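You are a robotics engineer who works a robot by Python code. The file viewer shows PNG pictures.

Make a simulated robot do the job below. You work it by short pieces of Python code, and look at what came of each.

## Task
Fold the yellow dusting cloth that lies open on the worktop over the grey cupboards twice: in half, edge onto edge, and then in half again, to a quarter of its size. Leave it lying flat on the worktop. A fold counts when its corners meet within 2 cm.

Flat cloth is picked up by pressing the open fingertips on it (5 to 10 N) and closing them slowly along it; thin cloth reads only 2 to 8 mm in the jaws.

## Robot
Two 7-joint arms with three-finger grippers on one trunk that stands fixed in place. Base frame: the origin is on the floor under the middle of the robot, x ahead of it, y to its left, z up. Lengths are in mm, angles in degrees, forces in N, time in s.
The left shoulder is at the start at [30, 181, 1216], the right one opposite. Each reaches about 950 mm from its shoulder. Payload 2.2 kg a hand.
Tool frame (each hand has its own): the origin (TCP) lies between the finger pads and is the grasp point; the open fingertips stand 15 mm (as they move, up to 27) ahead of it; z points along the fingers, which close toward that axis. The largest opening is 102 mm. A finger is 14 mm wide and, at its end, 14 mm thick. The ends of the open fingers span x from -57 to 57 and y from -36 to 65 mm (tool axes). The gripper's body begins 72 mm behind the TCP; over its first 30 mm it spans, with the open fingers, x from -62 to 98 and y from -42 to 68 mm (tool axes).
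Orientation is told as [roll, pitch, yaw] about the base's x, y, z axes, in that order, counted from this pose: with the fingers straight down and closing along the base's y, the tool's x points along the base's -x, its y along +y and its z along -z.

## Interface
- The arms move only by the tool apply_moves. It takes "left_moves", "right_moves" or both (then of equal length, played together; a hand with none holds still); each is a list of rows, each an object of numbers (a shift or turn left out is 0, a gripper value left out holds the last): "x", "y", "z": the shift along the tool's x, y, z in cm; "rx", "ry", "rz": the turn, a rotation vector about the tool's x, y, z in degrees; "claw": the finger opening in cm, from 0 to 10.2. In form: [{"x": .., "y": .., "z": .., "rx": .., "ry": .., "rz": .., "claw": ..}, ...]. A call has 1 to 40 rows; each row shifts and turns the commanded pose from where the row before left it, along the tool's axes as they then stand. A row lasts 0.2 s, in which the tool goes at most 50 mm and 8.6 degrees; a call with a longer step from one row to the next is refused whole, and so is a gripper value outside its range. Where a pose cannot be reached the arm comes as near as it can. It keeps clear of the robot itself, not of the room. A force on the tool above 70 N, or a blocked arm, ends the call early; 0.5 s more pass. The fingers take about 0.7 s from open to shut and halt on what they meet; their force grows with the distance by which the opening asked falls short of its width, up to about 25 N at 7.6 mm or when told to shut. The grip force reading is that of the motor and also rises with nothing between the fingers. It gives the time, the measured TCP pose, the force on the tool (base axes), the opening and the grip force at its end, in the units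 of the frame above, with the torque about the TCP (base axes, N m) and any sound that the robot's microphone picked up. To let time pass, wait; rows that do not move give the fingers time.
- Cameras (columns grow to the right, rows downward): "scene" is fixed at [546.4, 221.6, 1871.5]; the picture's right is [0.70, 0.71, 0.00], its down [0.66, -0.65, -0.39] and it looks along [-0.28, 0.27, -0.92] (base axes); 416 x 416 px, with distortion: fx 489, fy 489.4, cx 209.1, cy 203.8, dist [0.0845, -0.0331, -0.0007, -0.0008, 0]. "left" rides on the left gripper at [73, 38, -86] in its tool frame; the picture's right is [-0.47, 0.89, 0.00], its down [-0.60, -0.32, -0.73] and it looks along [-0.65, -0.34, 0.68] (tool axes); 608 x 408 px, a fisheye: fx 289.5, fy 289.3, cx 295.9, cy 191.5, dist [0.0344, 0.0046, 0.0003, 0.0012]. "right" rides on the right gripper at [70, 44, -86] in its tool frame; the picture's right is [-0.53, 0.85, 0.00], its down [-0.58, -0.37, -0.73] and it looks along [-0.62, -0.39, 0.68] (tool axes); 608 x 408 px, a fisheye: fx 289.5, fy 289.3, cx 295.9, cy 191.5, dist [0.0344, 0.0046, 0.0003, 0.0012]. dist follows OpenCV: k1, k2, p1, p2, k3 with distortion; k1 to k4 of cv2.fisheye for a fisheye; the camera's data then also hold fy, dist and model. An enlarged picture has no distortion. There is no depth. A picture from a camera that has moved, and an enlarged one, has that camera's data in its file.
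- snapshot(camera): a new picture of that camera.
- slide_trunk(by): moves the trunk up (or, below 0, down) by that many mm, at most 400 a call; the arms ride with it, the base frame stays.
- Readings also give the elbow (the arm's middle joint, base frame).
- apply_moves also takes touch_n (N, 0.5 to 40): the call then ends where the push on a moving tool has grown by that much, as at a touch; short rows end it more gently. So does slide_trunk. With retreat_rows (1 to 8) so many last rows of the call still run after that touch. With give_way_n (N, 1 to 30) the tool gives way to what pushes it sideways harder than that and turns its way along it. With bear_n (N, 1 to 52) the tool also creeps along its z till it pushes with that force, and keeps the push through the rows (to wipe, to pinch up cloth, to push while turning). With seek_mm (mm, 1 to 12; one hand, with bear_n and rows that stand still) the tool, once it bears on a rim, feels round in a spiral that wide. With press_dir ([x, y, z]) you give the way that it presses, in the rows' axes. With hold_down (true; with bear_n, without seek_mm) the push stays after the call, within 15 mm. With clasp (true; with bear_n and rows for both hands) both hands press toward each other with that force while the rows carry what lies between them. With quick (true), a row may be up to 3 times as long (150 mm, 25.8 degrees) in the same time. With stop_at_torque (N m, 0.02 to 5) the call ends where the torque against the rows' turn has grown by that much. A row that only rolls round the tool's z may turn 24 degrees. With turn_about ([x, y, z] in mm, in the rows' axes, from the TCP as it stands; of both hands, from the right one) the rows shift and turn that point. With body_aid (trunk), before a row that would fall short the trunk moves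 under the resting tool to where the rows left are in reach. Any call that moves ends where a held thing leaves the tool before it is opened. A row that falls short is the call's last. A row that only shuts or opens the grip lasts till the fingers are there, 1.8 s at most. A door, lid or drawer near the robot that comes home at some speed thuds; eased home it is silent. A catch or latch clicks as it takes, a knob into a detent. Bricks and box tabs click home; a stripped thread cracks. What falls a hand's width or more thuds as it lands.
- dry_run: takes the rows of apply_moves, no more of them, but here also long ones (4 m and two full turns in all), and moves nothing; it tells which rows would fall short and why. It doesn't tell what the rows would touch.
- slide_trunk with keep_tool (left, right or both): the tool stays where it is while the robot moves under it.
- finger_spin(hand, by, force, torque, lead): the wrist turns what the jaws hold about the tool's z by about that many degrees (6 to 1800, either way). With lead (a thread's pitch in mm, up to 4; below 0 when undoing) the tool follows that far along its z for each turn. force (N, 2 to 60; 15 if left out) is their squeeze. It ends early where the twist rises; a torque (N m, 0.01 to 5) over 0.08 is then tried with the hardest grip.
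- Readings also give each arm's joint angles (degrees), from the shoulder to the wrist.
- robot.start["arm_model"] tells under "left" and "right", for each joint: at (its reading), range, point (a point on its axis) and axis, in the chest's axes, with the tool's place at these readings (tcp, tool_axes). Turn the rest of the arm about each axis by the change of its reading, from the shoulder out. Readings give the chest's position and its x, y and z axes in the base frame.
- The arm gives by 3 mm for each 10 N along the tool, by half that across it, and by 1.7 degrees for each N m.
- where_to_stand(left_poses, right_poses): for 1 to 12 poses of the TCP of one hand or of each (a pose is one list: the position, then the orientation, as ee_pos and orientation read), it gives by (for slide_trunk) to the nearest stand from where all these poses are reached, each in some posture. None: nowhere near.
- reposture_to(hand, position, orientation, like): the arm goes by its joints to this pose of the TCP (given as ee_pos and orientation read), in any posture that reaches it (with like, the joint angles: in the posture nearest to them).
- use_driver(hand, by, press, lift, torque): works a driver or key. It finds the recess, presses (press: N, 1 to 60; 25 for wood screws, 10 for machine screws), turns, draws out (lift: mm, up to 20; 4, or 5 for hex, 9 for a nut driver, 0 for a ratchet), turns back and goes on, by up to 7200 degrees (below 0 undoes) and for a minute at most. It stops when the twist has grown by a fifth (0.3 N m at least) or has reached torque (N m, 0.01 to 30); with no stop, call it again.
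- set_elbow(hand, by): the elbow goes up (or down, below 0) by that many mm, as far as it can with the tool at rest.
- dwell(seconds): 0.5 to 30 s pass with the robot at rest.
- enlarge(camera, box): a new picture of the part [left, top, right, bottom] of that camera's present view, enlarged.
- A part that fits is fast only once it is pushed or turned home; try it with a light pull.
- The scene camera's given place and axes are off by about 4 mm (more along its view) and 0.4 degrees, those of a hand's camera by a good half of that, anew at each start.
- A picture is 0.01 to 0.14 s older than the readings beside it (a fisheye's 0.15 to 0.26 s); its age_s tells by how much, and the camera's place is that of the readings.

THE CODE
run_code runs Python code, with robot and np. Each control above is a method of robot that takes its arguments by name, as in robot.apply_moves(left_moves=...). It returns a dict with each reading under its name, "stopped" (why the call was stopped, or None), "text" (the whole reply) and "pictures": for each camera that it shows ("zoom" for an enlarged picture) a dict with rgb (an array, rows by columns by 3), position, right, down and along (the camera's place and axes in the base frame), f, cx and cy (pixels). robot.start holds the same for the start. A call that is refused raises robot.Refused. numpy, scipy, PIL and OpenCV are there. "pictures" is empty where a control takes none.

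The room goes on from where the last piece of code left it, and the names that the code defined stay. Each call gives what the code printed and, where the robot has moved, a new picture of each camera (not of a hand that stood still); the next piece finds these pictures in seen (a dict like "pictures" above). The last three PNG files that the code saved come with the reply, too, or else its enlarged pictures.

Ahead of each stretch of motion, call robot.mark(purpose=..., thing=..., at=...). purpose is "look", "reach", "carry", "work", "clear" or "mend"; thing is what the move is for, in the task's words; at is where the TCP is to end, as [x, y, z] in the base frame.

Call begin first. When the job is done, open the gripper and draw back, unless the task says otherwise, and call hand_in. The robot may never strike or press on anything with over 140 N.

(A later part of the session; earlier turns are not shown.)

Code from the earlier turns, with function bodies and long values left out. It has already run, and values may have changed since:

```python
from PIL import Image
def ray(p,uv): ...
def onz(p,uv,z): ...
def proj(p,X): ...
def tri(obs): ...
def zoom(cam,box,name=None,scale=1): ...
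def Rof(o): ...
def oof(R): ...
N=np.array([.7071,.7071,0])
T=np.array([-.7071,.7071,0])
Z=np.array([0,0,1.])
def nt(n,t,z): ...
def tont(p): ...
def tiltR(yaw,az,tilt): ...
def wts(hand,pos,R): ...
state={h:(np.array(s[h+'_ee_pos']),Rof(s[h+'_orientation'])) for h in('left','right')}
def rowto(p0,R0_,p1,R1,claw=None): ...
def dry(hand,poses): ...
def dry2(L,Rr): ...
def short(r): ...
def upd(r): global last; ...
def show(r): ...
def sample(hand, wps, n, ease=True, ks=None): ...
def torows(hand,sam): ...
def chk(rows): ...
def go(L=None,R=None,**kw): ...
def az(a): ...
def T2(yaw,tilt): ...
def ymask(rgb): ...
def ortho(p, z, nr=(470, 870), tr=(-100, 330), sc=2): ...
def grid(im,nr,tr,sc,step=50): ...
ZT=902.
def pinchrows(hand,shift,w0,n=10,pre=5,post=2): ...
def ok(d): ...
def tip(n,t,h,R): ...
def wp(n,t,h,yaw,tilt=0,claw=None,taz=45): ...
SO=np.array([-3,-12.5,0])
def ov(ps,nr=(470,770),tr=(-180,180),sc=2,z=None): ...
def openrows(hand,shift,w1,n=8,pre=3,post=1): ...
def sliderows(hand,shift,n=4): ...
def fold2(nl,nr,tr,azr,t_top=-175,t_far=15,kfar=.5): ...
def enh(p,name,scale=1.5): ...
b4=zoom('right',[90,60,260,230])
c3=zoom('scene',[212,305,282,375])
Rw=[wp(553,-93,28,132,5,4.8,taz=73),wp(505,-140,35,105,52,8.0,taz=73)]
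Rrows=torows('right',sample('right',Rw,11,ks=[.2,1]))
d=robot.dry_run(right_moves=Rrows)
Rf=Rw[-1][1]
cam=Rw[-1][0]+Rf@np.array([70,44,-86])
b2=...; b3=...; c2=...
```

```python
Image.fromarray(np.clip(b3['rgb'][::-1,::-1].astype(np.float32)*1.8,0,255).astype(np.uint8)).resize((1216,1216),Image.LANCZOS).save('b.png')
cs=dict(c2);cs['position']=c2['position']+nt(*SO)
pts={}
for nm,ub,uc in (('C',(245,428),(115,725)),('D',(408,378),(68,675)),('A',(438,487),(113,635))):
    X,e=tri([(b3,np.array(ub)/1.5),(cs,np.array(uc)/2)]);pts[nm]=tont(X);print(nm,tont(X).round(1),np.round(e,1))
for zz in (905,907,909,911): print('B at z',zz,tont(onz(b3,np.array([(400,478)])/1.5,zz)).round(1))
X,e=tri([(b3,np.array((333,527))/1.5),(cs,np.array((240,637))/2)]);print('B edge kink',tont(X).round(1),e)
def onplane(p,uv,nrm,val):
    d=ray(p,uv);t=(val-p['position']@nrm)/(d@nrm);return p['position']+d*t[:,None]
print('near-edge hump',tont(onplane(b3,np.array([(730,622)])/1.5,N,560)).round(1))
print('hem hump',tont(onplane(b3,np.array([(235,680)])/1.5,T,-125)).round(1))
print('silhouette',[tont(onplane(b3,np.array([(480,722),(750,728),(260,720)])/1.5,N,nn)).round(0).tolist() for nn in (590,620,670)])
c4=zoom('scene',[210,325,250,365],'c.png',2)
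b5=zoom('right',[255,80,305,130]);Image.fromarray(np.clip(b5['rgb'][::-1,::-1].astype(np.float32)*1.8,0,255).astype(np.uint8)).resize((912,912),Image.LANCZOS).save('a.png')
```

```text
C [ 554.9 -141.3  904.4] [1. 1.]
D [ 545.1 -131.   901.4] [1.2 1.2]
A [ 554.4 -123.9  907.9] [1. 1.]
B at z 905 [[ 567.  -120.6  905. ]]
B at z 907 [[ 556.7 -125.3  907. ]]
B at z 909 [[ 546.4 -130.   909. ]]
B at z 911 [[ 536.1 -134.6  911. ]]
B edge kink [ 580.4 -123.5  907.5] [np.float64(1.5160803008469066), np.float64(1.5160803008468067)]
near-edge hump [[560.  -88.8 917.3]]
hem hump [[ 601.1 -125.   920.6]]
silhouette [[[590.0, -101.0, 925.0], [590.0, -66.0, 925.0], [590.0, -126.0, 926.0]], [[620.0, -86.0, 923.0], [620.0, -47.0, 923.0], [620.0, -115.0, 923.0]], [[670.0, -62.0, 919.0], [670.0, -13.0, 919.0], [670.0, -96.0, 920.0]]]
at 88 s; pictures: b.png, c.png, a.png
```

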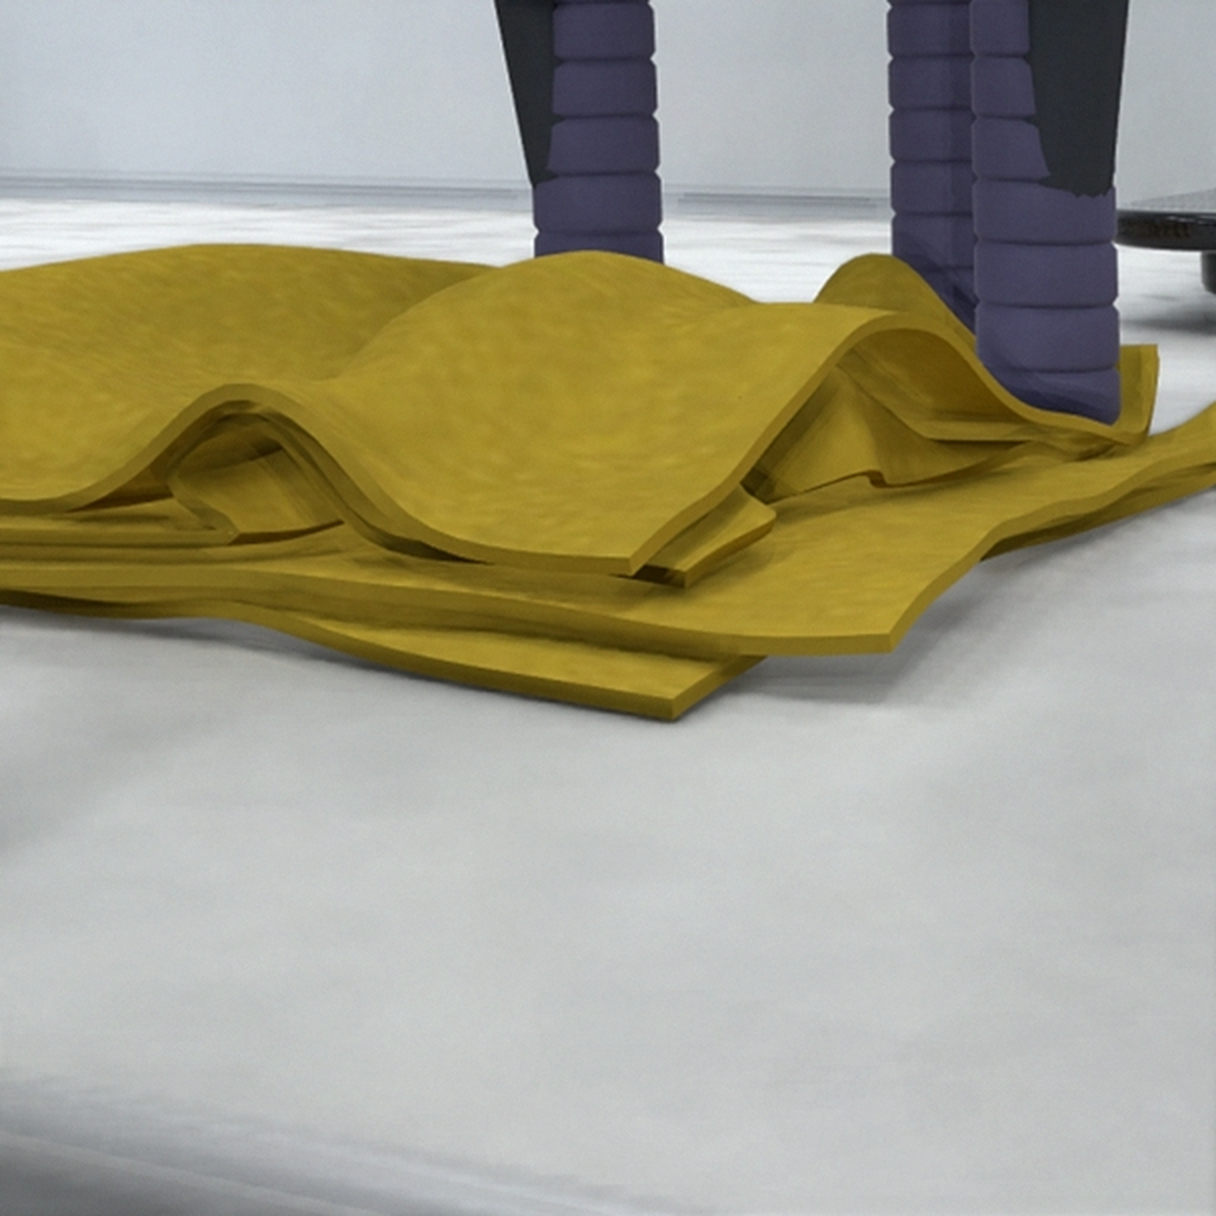

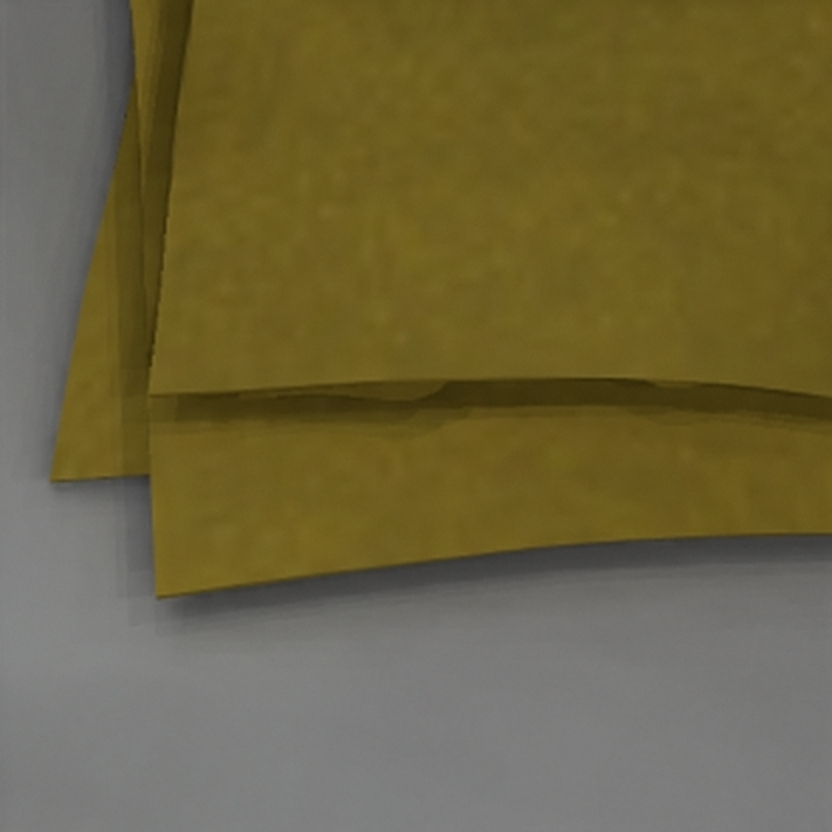

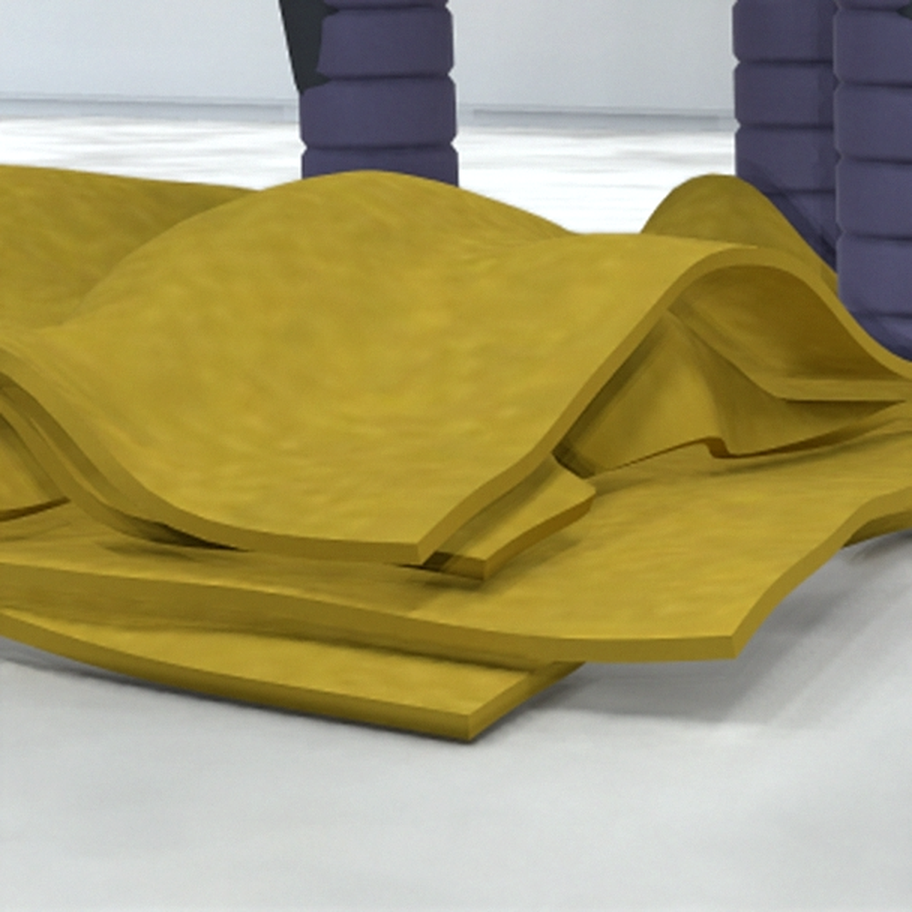

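```python
RLp=tiltR(-75,0,0)
RS=tiltR(105,110,35)
def fingerpose(n,t,h,R,r=8.5,ahead=25):
    # TCP so that the lowest fingertip's underside is at (n,t,ZT+h)
    cs_=[R@np.array([r*np.cos(q),r*np.sin(q),ahead-7]) for q in np.radians([90,210,330])]
    c_=min(cs_,key=lambda v:v[2])
    return nt(n,t,ZT+h+7)-c_,[tont(v-c_).round(1) for v in cs_]
p0,rel=fingerpose(574,-105,14,RS);print(tont(p0),rel)
Lw=[(nt(672,-88,958),tiltR(-48,0,0),4.4),(nt(625,-36,958),tiltR(-71,0,0),7.4),(nt(615,-26,934),RLp,7.6)]
Rw=[(state['right'][0]+Z*10+N*10,tiltR(105,80,48),6.0),(p0+Z*18-N*12-T*12,RS,0.5),(p0,RS,0.0)]
ks=[.22,.72,1]
Lrows=torows('left',sample('left',Lw,12,ks=ks));Rrows=torows('right',sample('right',Rw,12,ks=ks))
print(chk(Lrows),chk(Rrows));d=robot.dry_run(left_moves=Lrows,right_moves=Rrows);print(d['text'])
hold=[(nt(615,-26,928),RLp)]
seq=[fingerpose(*q,RS)[0] for q in ((574,-105,4),(569,-122,4),(600,-112,25),(622,-105,4),(622,-122,4),(660,-112,4),(660,-126,4))]
print(short(dry2([w[:2] for w in Lw]+hold*len(seq),[w[:2] for w in Rw]+[(q,RS) for q in seq])))
```

```text
[ 569.03698371 -107.11768082  942.16334952] [array([-8. , 11.4,  4.8]), array([ 6.2, 10.3,  8.4]), array([0., 0., 0.])]
(np.float64(16.9), np.float64(4.3)) (np.float64(15.3), np.float64(4.6))
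every row is in reach
OK
at 88 s; pictures: scene
```

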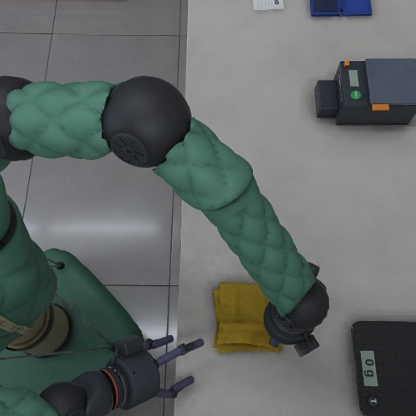

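```python
p0,_=fingerpose(574,-106,22,RS)
Lw=[(nt(673,-89,963),tiltR(-47,0,0),4.4),(nt(622,-33,962),tiltR(-72,0,0),7.4),(nt(615,-26,933),RLp,7.6)]
Rw=[(state['right'][0]+Z*10+N*10,tiltR(105,80,48),6.0),(p0+Z*12-N*12-T*10,RS,0.5),(p0,RS,0.0)]
Lrows=torows('left',sample('left',Lw,12,ks=ks));Rrows=torows('right',sample('right',Rw,12,ks=ks))
d=robot.dry_run(left_moves=Lrows,right_moves=Rrows);print(d['text'])
if ok(d):
    robot.mark(purpose='mend',thing='yellow dusting cloth: hold it down to smooth the top half',at=nt(615,-26,928).round(0).tolist())
    r=go(Lrows,Rrows)
    r=go([{}]*5,None,bear_n=8,hold_down=True)
    a=zoom('left',[60,20,460,320],'a.png',1.5);b2=zoom('right',[140,20,460,260],'b.png',1.5);c2=zoom('scene',[205,275,295,365],'c.png',2)
```

```text
every row is in reach
stopped None t 90.7
left [454.1, 416.8, 931.6] nt [615.8 -26.4 931.6] [-0.2, 0.0, -74.9] F [0.6, -1.0, 0.3] open 73.7 grip 0.0
right [476.9, 325.9, 946.8] nt [ 567.7 -106.8  946.8] [3.4, -34.4, 104.1] F [0.5, 0.0, 0.1] open 0.3 grip 24.3
stopped None t 92.0
left [453.5, 417.8, 925.8] nt [616.1 -25.2 925.8] [0.0, -0.3, -74.8] F [-2.4, 0.1, 8.5] open 74.6 grip 1.3
right [476.5, 325.7, 946.6] nt [ 567.2 -106.6  946.6] [3.4, -34.4, 104.1] F [0.2, -0.6, 0.1] open 0.3 grip 24.7
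at 92 s; pictures: scene, right, left, a.png, b.png, c.png
```

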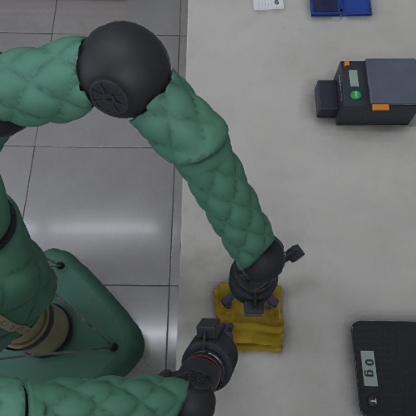

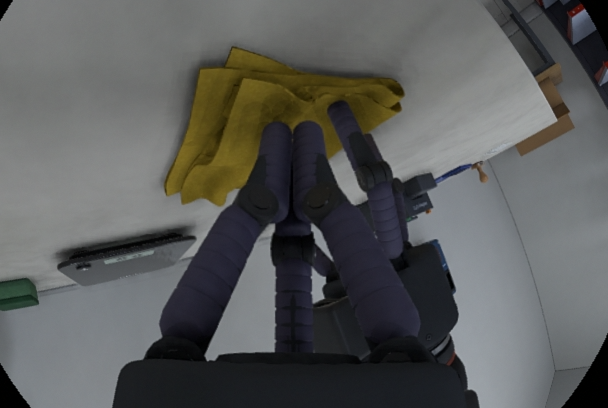

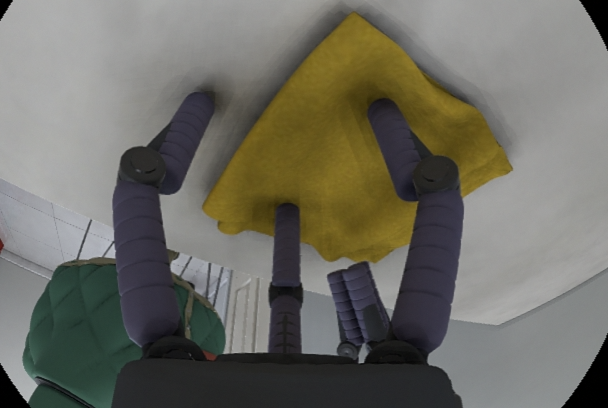

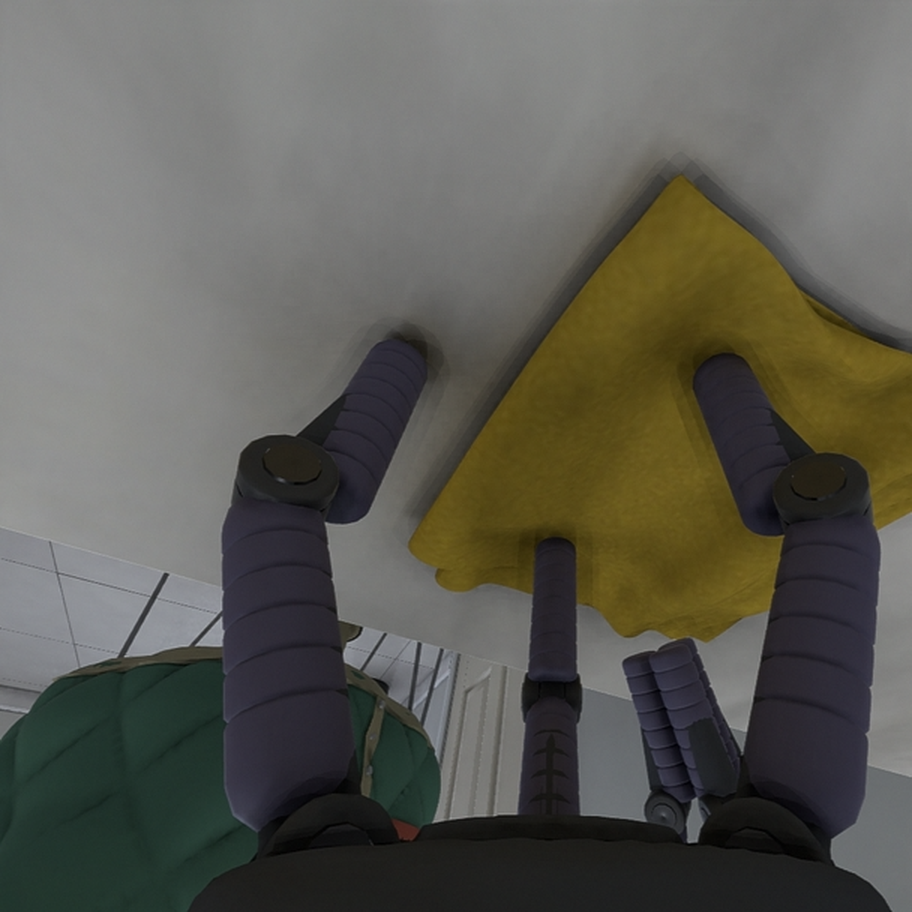

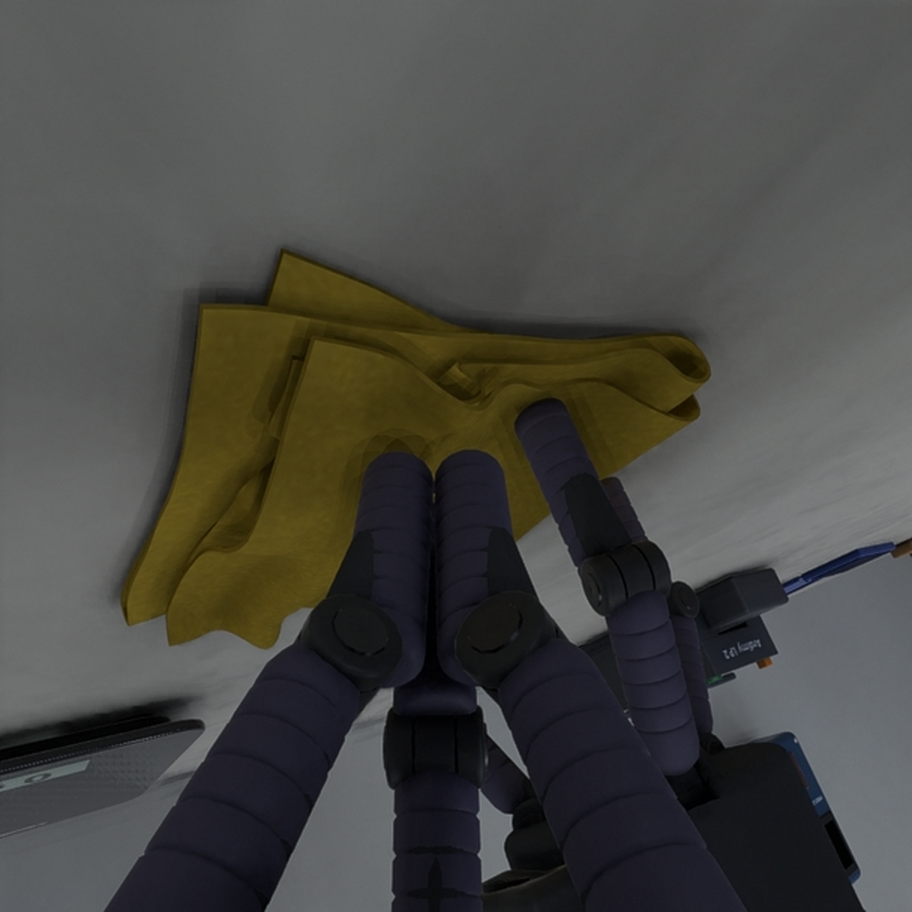

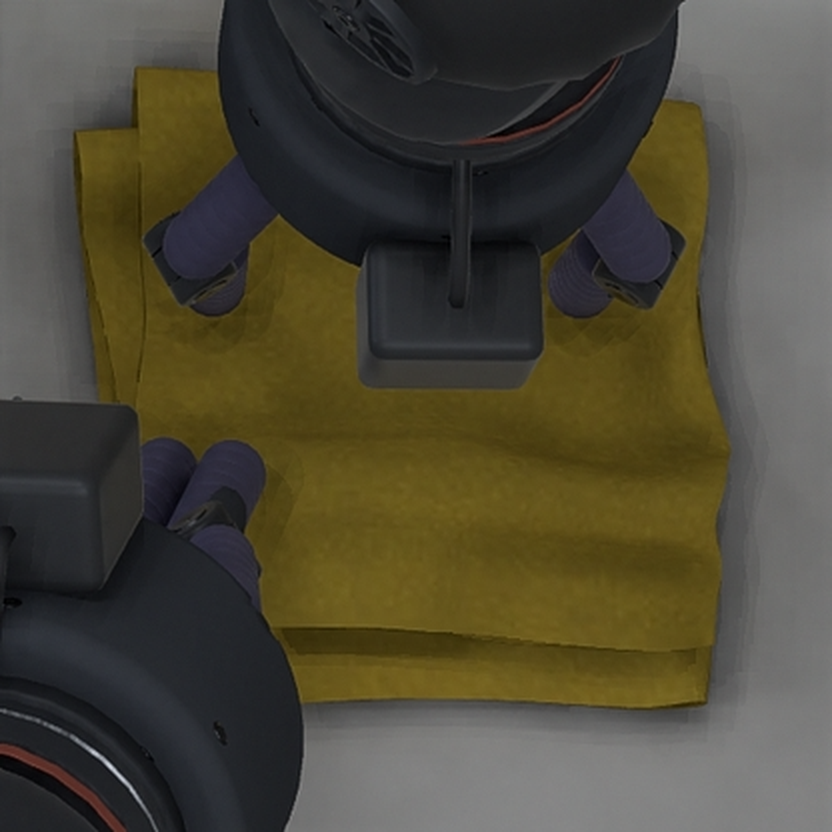

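```python
def shiftrows(hand,shift,n):
    R=state[hand][1];d=R.T@np.array(shift)/10/n
    return [dict(x=float(d[0]),y=float(d[1]),z=float(d[2])) for _ in range(n)]
p1,_=fingerpose(575,-106,6.5,RS)
robot.mark(purpose='mend',thing='yellow dusting cloth: stroke the top corners outward',at=fingerpose(570,-122,4,RS)[0].round(0).tolist())
r=go(None,torows('right',sample('right',[(p1,RS,None)],3)))
pd=(state['right'][1].T@(-Z)).tolist()
r=go(None,[{}]*3+shiftrows('right',-N*5-T*16,6),bear_n=2,press_dir=pd)
b2=zoom('right',[160,20,420,240],'b.png',1.5);c2=zoom('scene',[205,275,295,365],'c.png',2);a=zoom('left',[200,150,440,300],'a.png',1.5)
```

```text
stopped None t 93.2
left [453.7, 417.8, 925.9] nt [616.2 -25.4 925.9] [0.0, -0.3, -74.8] F [-0.9, -0.3, 8.5] open 73.8 grip 0.7
right [480.9, 325.9, 938.5] nt [ 570.5 -109.6  938.5] [3.4, -34.9, 104.1] F [0.9, 0.2, -0.3] open 0.3 grip 25.2
stopped None t 95.5
left [454.9, 416.1, 925.2] nt [615.9 -27.4 925.2] [0.1, -0.4, -74.4] F [1.5, -2.7, 7.3] open 74.5 grip 2.7
right [487.9, 314.2, 931.0] nt [ 567.2 -122.8  931. ] [3.5, -35.5, 104.0] F [-3.6, 4.4, 5.0] open 0.3 grip 25.6
at 96 s; pictures: scene, right, b.png, c.png, a.png
```

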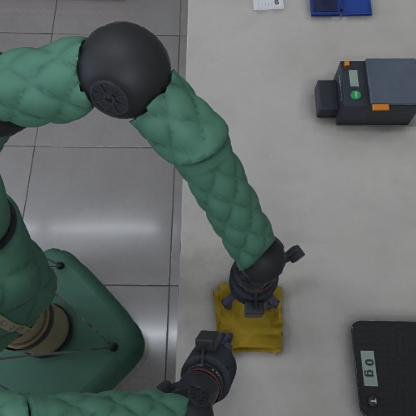

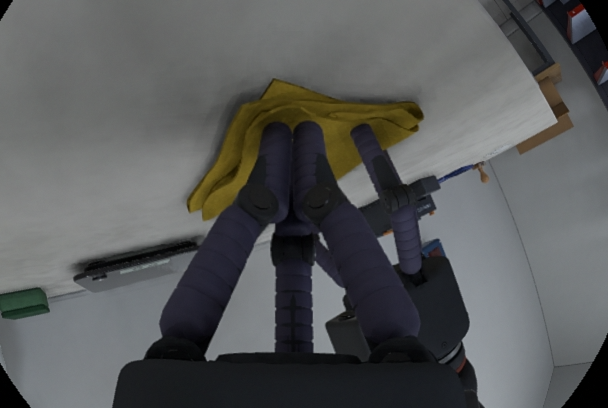

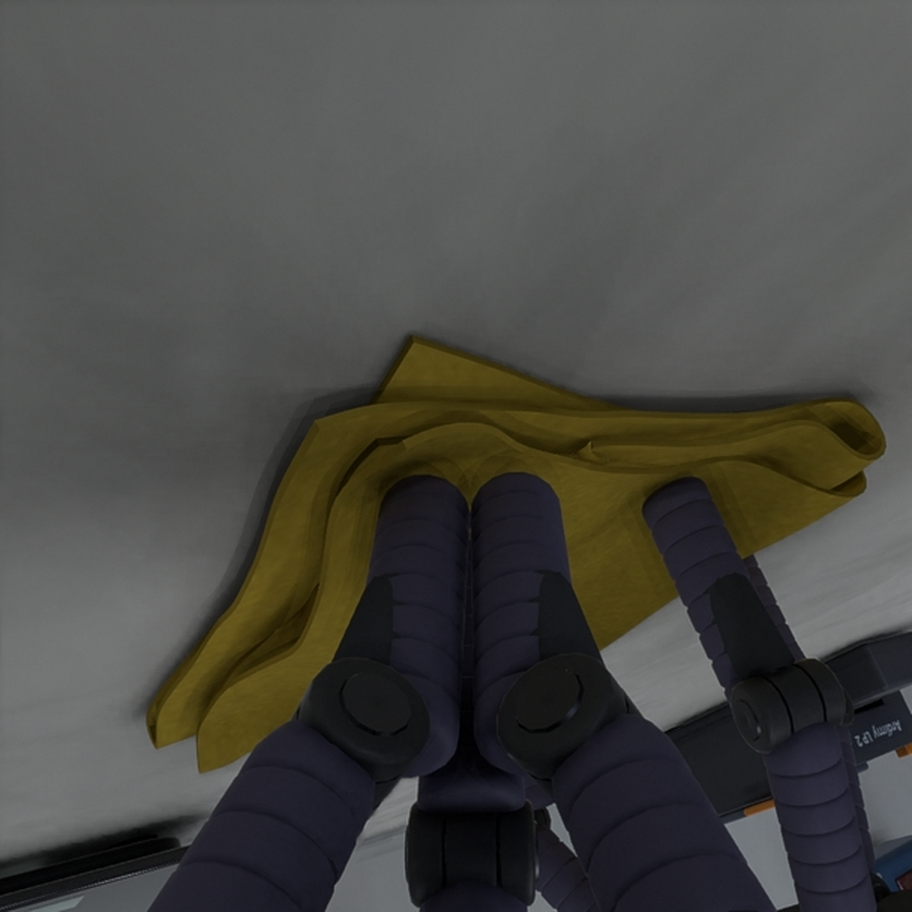

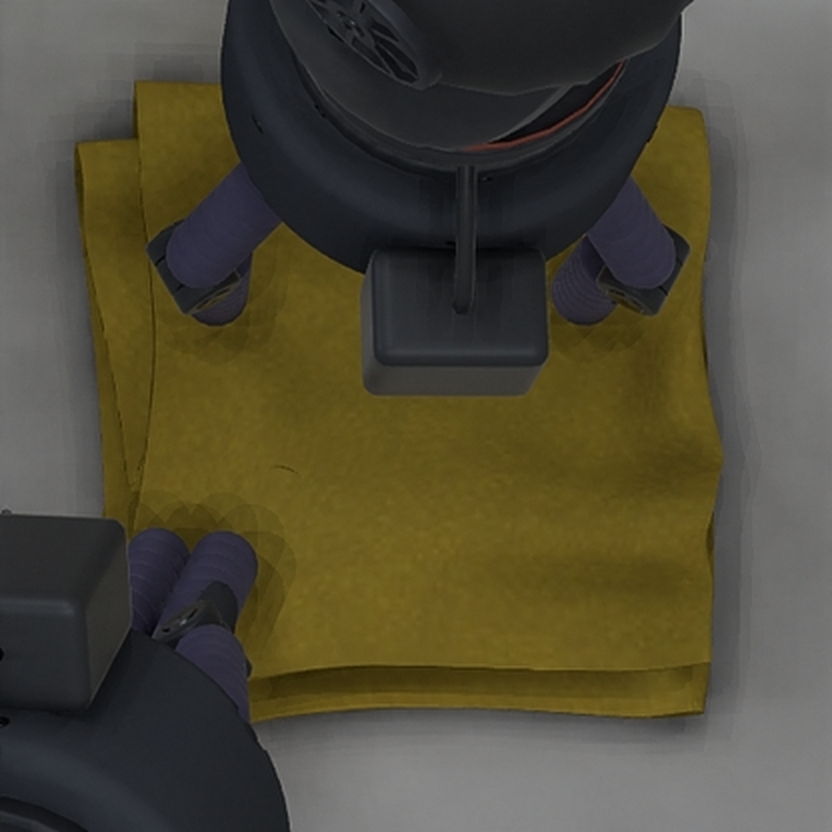

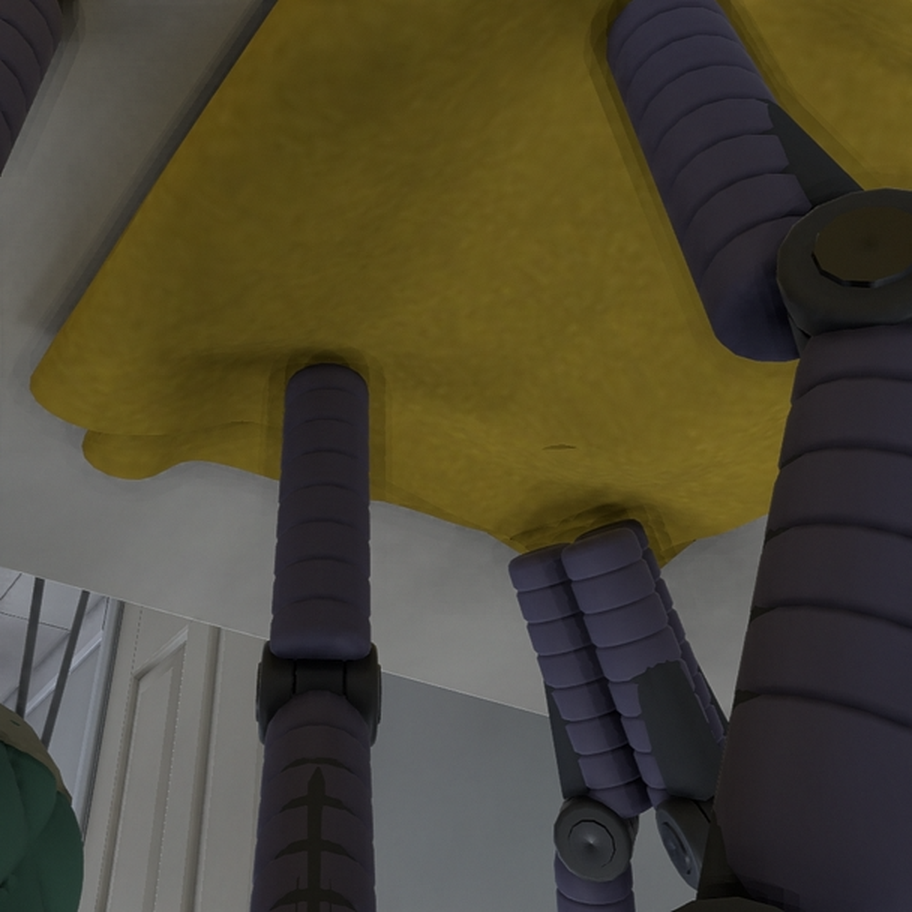

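```python
p2=state['right'][0]+Z*28-N*14-T*8
robot.mark(purpose='clear',thing='yellow dusting cloth',at=p2.round(0).tolist())
r=go(None,torows('right',sample('right',[(state['right'][0]+Z*12,RS,0.0),(p2,RS,0.0)],4,ks=[.45,1])))
b2=zoom('right',[160,20,420,240],'b.png',1.5);c2=zoom('scene',[205,275,295,365],'c.png',2)
pR=robot.snapshot(camera='right')['pictures']['right'];uv=proj(pR,[nt(556,-125,906)])[0];print(uv)
b3=zoom('right',[int(uv[0]-45),max(0,int(uv[1]-45)),int(uv[0]+45),int(uv[1]+45)],'a.png',1.5)
```

```text
stopped None t 96.9
left [454.7, 416.6, 925.2] nt [616.1 -26.9 925.2] [0.1, -0.5, -74.7] F [0.9, -2.2, 9.0] open 74.5 grip 2.0
right [482.9, 298.2, 958.5] nt [ 552.3 -130.6  958.5] [3.5, -34.6, 103.9] F [-0.3, 0.6, 0.3] open 0.3 grip 25.0
[265.25234998  85.31568594]
at 97 s; pictures: scene, right, b.png, c.png, a.png
```

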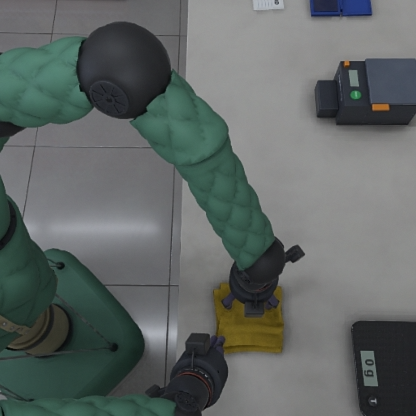

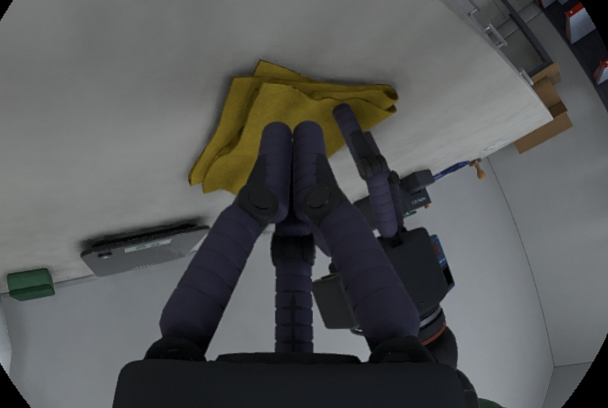

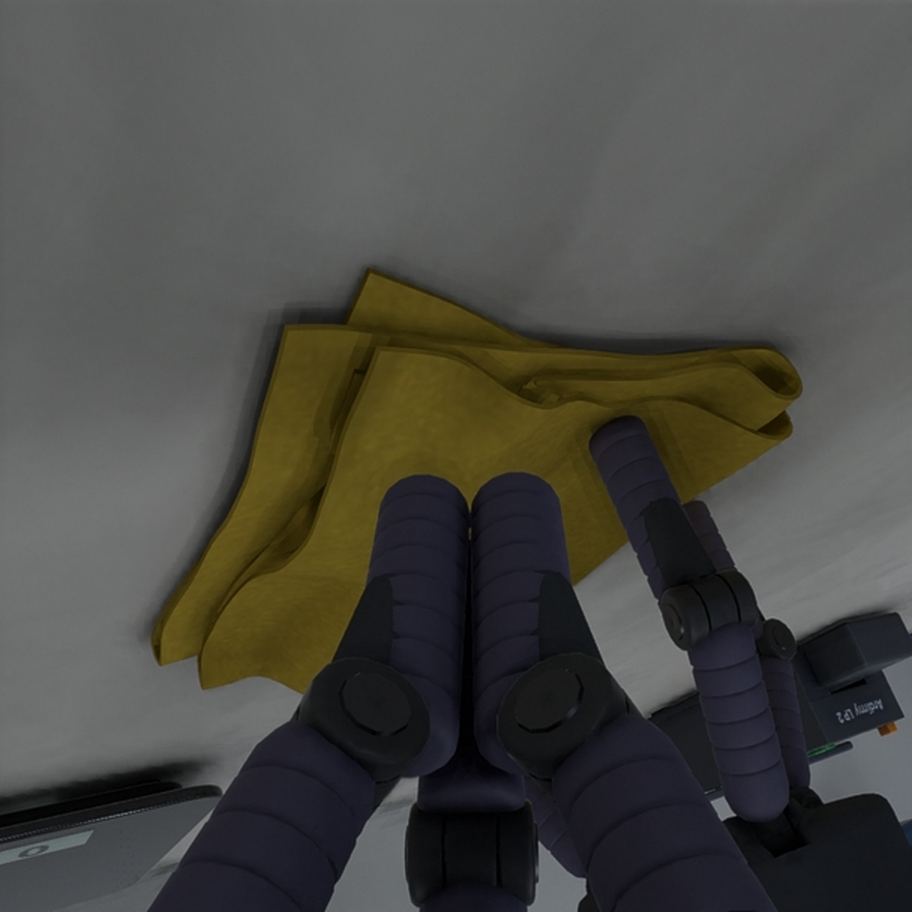

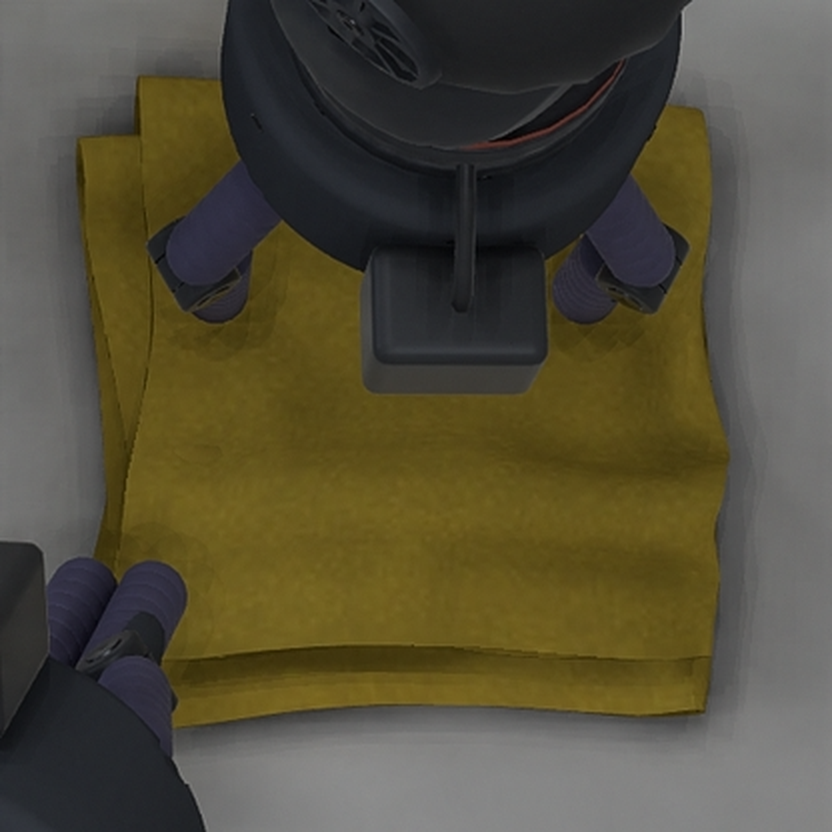

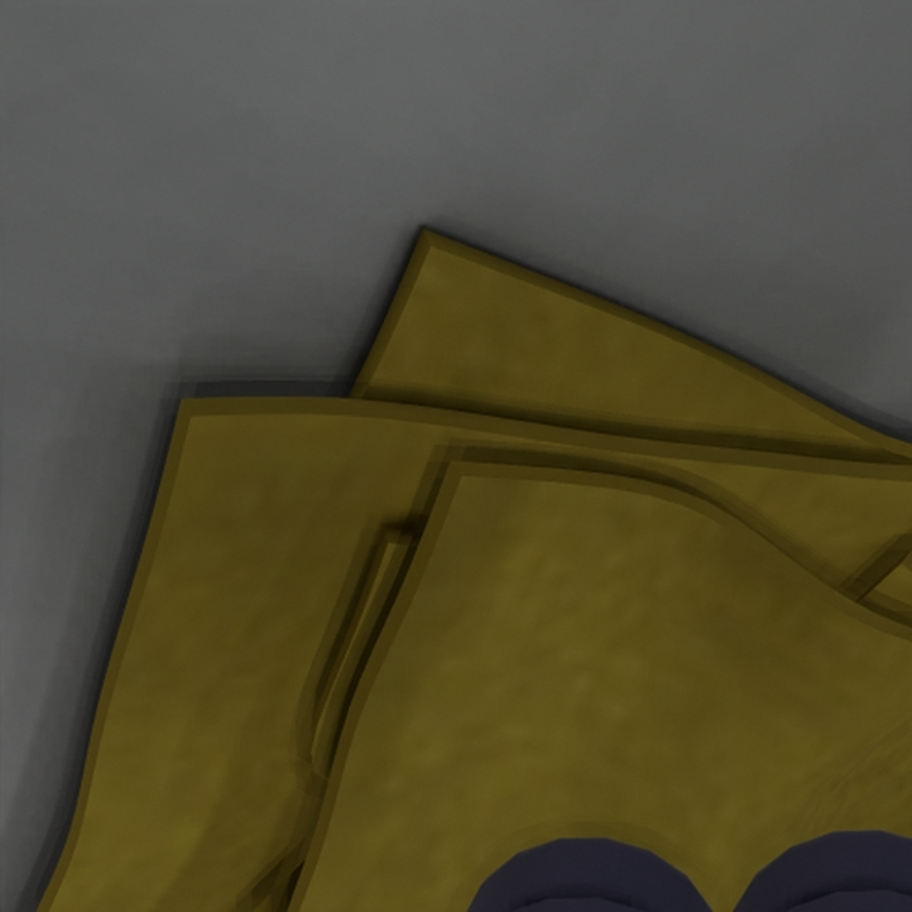

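```python
P={}
for nm,uv,zz in (('C',(185,407),904.5),('D',(427,238),901.3),('A',(458,470),908.5),('B',(391,537),906)):
    P[nm]=tont(onz(b3,np.array([uv])/1.5,zz))[0];print(nm,P[nm].round(1),'per mm z',(tont(onz(b3,np.array([uv])/1.5,zz+1))[0]-P[nm]).round(1))
import itertools
print({x+y:round(float(np.linalg.norm(P[x]-P[y])),1) for x,y in itertools.combinations('ABCD',2)})
print('scene hem A,C at n~567',(tont(onz(c2,np.array([(175,658),(175,724),(711,658),(705,713)])/2,ZT+4))+SO).round(1))
```

```text
C [ 553.3 -143.2  904.5] per mm z [-1.1 -0.7  1. ]
D [ 543.3 -132.6  901.3] per mm z [-0.9 -0.8  1. ]
A [ 551.5 -129.4  908.5] per mm z [-1.1 -0.9  1. ]
B [ 559.9 -128.8  906. ] per mm z [-1.1 -0.9  1. ]
{'AB': 8.8, 'AC': 14.5, 'AD': 11.3, 'BC': 15.9, 'BD': 17.6, 'CD': 15.0}
scene hem A,C at n~567 [[ 567.6 -129.   906. ]
 [ 567.5 -142.1  906. ]
 [ 677.9 -128.3  906. ]
 [ 676.1 -139.2  906. ]]
at 97 s; pictures: none, as the robot has not moved
```

```python
RS2=tiltR(105,105,35)
pa,_=fingerpose(610,-118,34,RS2);pb,_=fingerpose(657,-109,26,RS2);pc,_=fingerpose(661,-108,4,RS2)
Rrows=torows('right',sample('right',[(pa,RS2,None),(pb,RS2,None),(pc,RS2,None)],8,ks=[.38,.74,1]))
d=robot.dry_run(right_moves=Rrows);print(d['text'],chk(Rrows))
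if ok(d):
    robot.mark(purpose='mend',thing='yellow dusting cloth: stroke the far edge flat',at=fingerpose(661,-121,3,RS2)[0].round(0).tolist())
    r=go(None,Rrows)
    pd=(state['right'][1].T@(-Z)).tolist()
    r=go(None,[{}]*2+shiftrows('right',-T*13,5),bear_n=2,press_dir=pd)
    b2=zoom('right',[160,20,480,260],'b.png',1.5);c2=zoom('scene',[205,275,295,365],'c.png',2);a=zoom('left',[280,40,560,280],'a.png',1.5)
```

```text
every row is in reach (np.float64(23.6), np.float64(1.2))
stopped None t 98.9
left [454.5, 416.5, 925.3] nt [615.9 -26.9 925.3] [0.1, -0.4, -74.7] F [0.7, -1.4, 7.8] open 74.5 grip 1.8
right [542.3, 383.6, 932.2] nt [ 654.7 -112.2  932.2] [0.4, -34.9, 104.8] F [-0.3, 0.8, 0.1] open 0.3 grip 25.0
stopped stopped in row 7 (right hand): the held thing left the tool; the commanded pose is now the measured one t 101.1
left [454.7, 416.5, 925.3] nt [616.  -27.  925.3] [0.1, -0.5, -74.8] F [-0.3, -1.7, 9.0] open 74.5 grip 2.1
right [551.1, 375.6, 932.9] nt [ 655.3 -124.1  932.9] [0.4, -35.0, 104.7] F [-1.1, 0.8, 1.7] open 0.3 grip 24.7
at 102 s; pictures: scene, right, b.png, c.png, a.png
```

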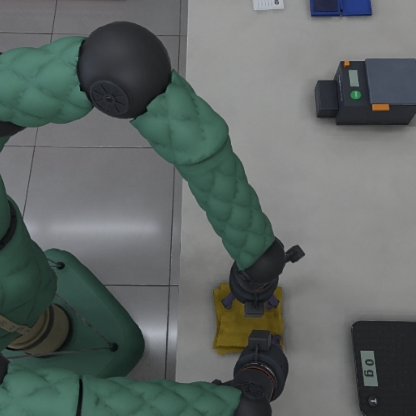

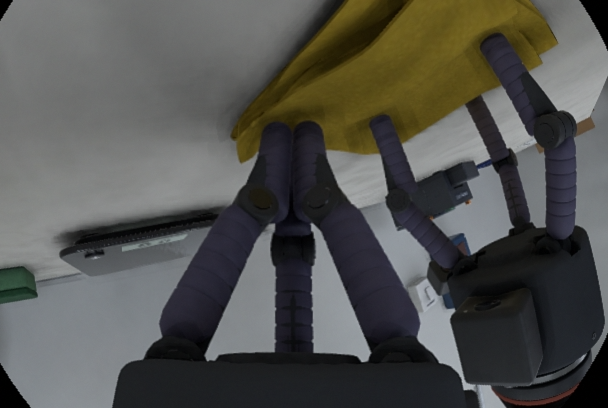

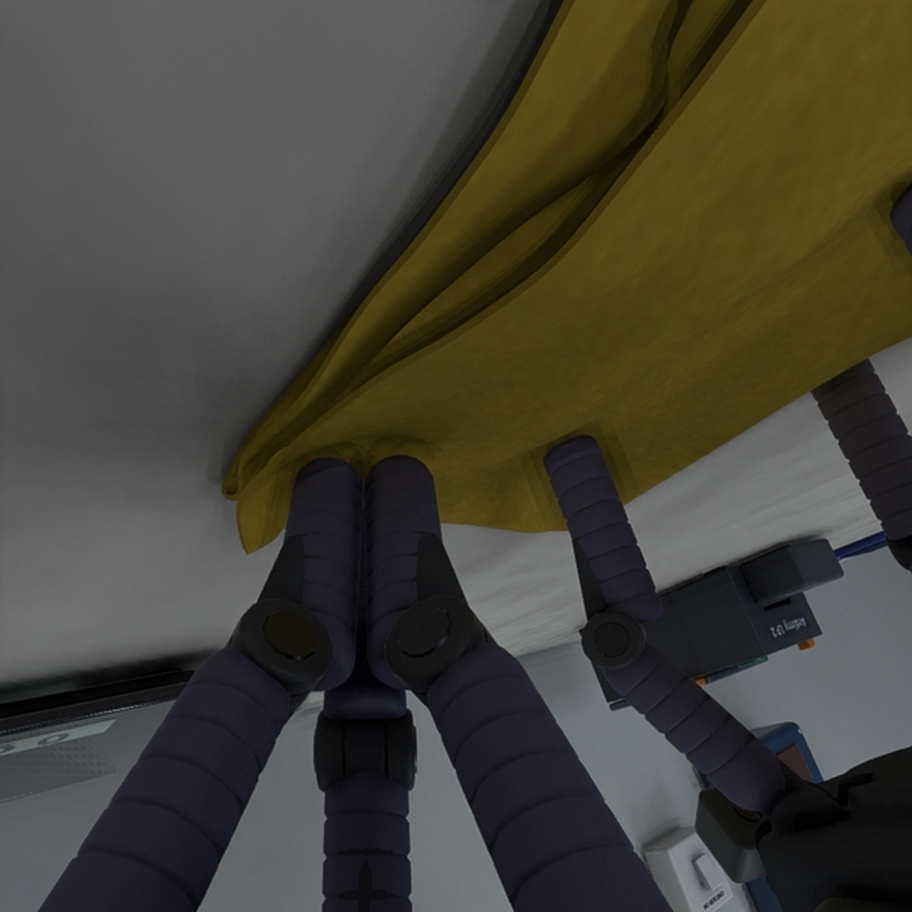

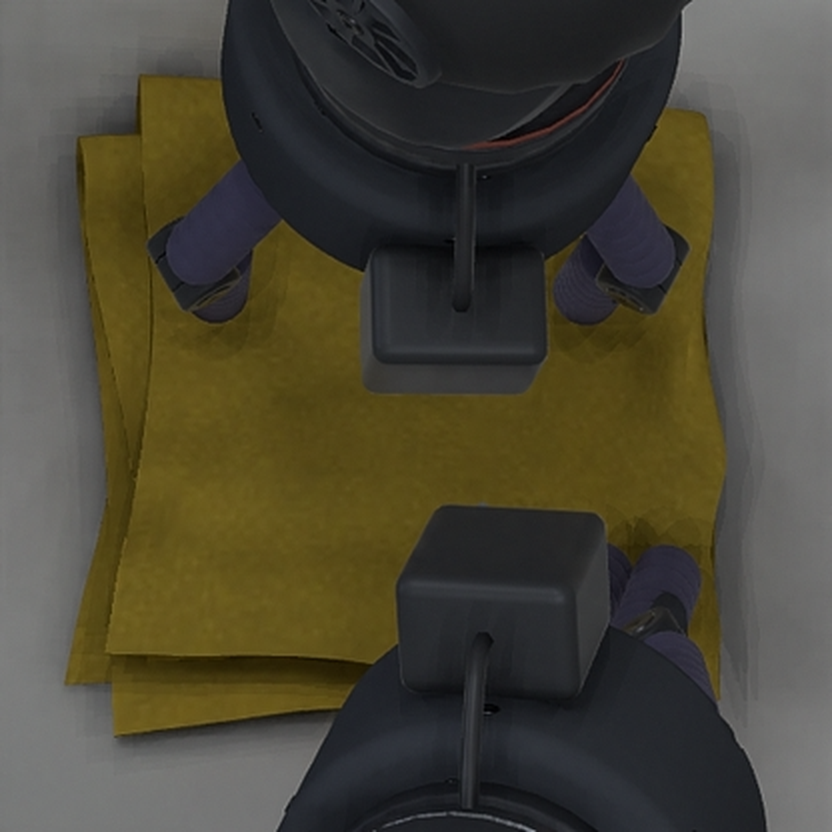

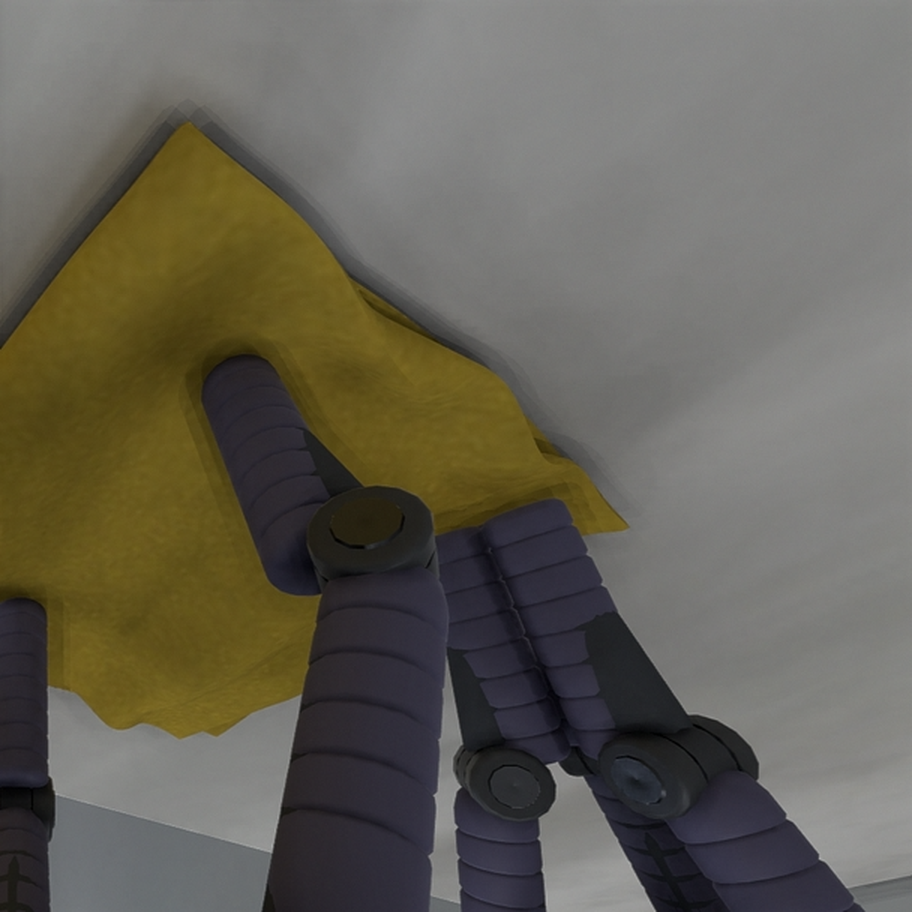

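```python
pl_,pr_=state['left'][0],state['right'][0]
Lw=[(pl_+Z*28,RLp,7.4),(nt(575,0,975),RLp,6.0)]
Rw=[(pr_+Z*26-T*4,RS2,0.0),(nt(530,-155,958),RS,0.0)]
Lrows=torows('left',sample('left',Lw,8,ks=[.3,1]));Rrows=torows('right',sample('right',Rw,8,ks=[.3,1]))
d=robot.dry_run(left_moves=Lrows,right_moves=Rrows);print(d['text'],chk(Rrows))
if ok(d):
    robot.mark(purpose='clear',thing='yellow dusting cloth',at=Lw[-1][0].round(0).tolist())
    r=go(Lrows,Rrows)
    c2=zoom('scene',[205,275,295,365],'c.png',2)
    pR=robot.snapshot(camera='right')['pictures']['right'];uv=proj(pR,[nt(556,-130,906)])[0];print(uv)
    b3=zoom('right',[int(uv[0]-40),max(0,int(uv[1]-40)),int(uv[0]+40),int(uv[1]+40)],'a.png',1.5)
    b2=zoom('right',[180,20,440,240],'b.png',1.5)
```

```text
every row is in reach (np.float64(34.4), np.float64(0.6))
stopped None t 104.7
left [404.4, 406.0, 969.8] nt [573.    1.1 969.8] [-0.3, 0.5, -75.2] F [0.6, -0.2, 0.3] open 57.8 grip 0.1
right [483.7, 264.9, 957.3] nt [ 529.3 -154.7  957.3] [3.6, -35.0, 103.8] F [0.2, -0.9, 0.3] open 0.3 grip 24.9
[276.60493063 112.19577834]
at 105 s; pictures: scene, right, left, c.png, a.png, b.png
```

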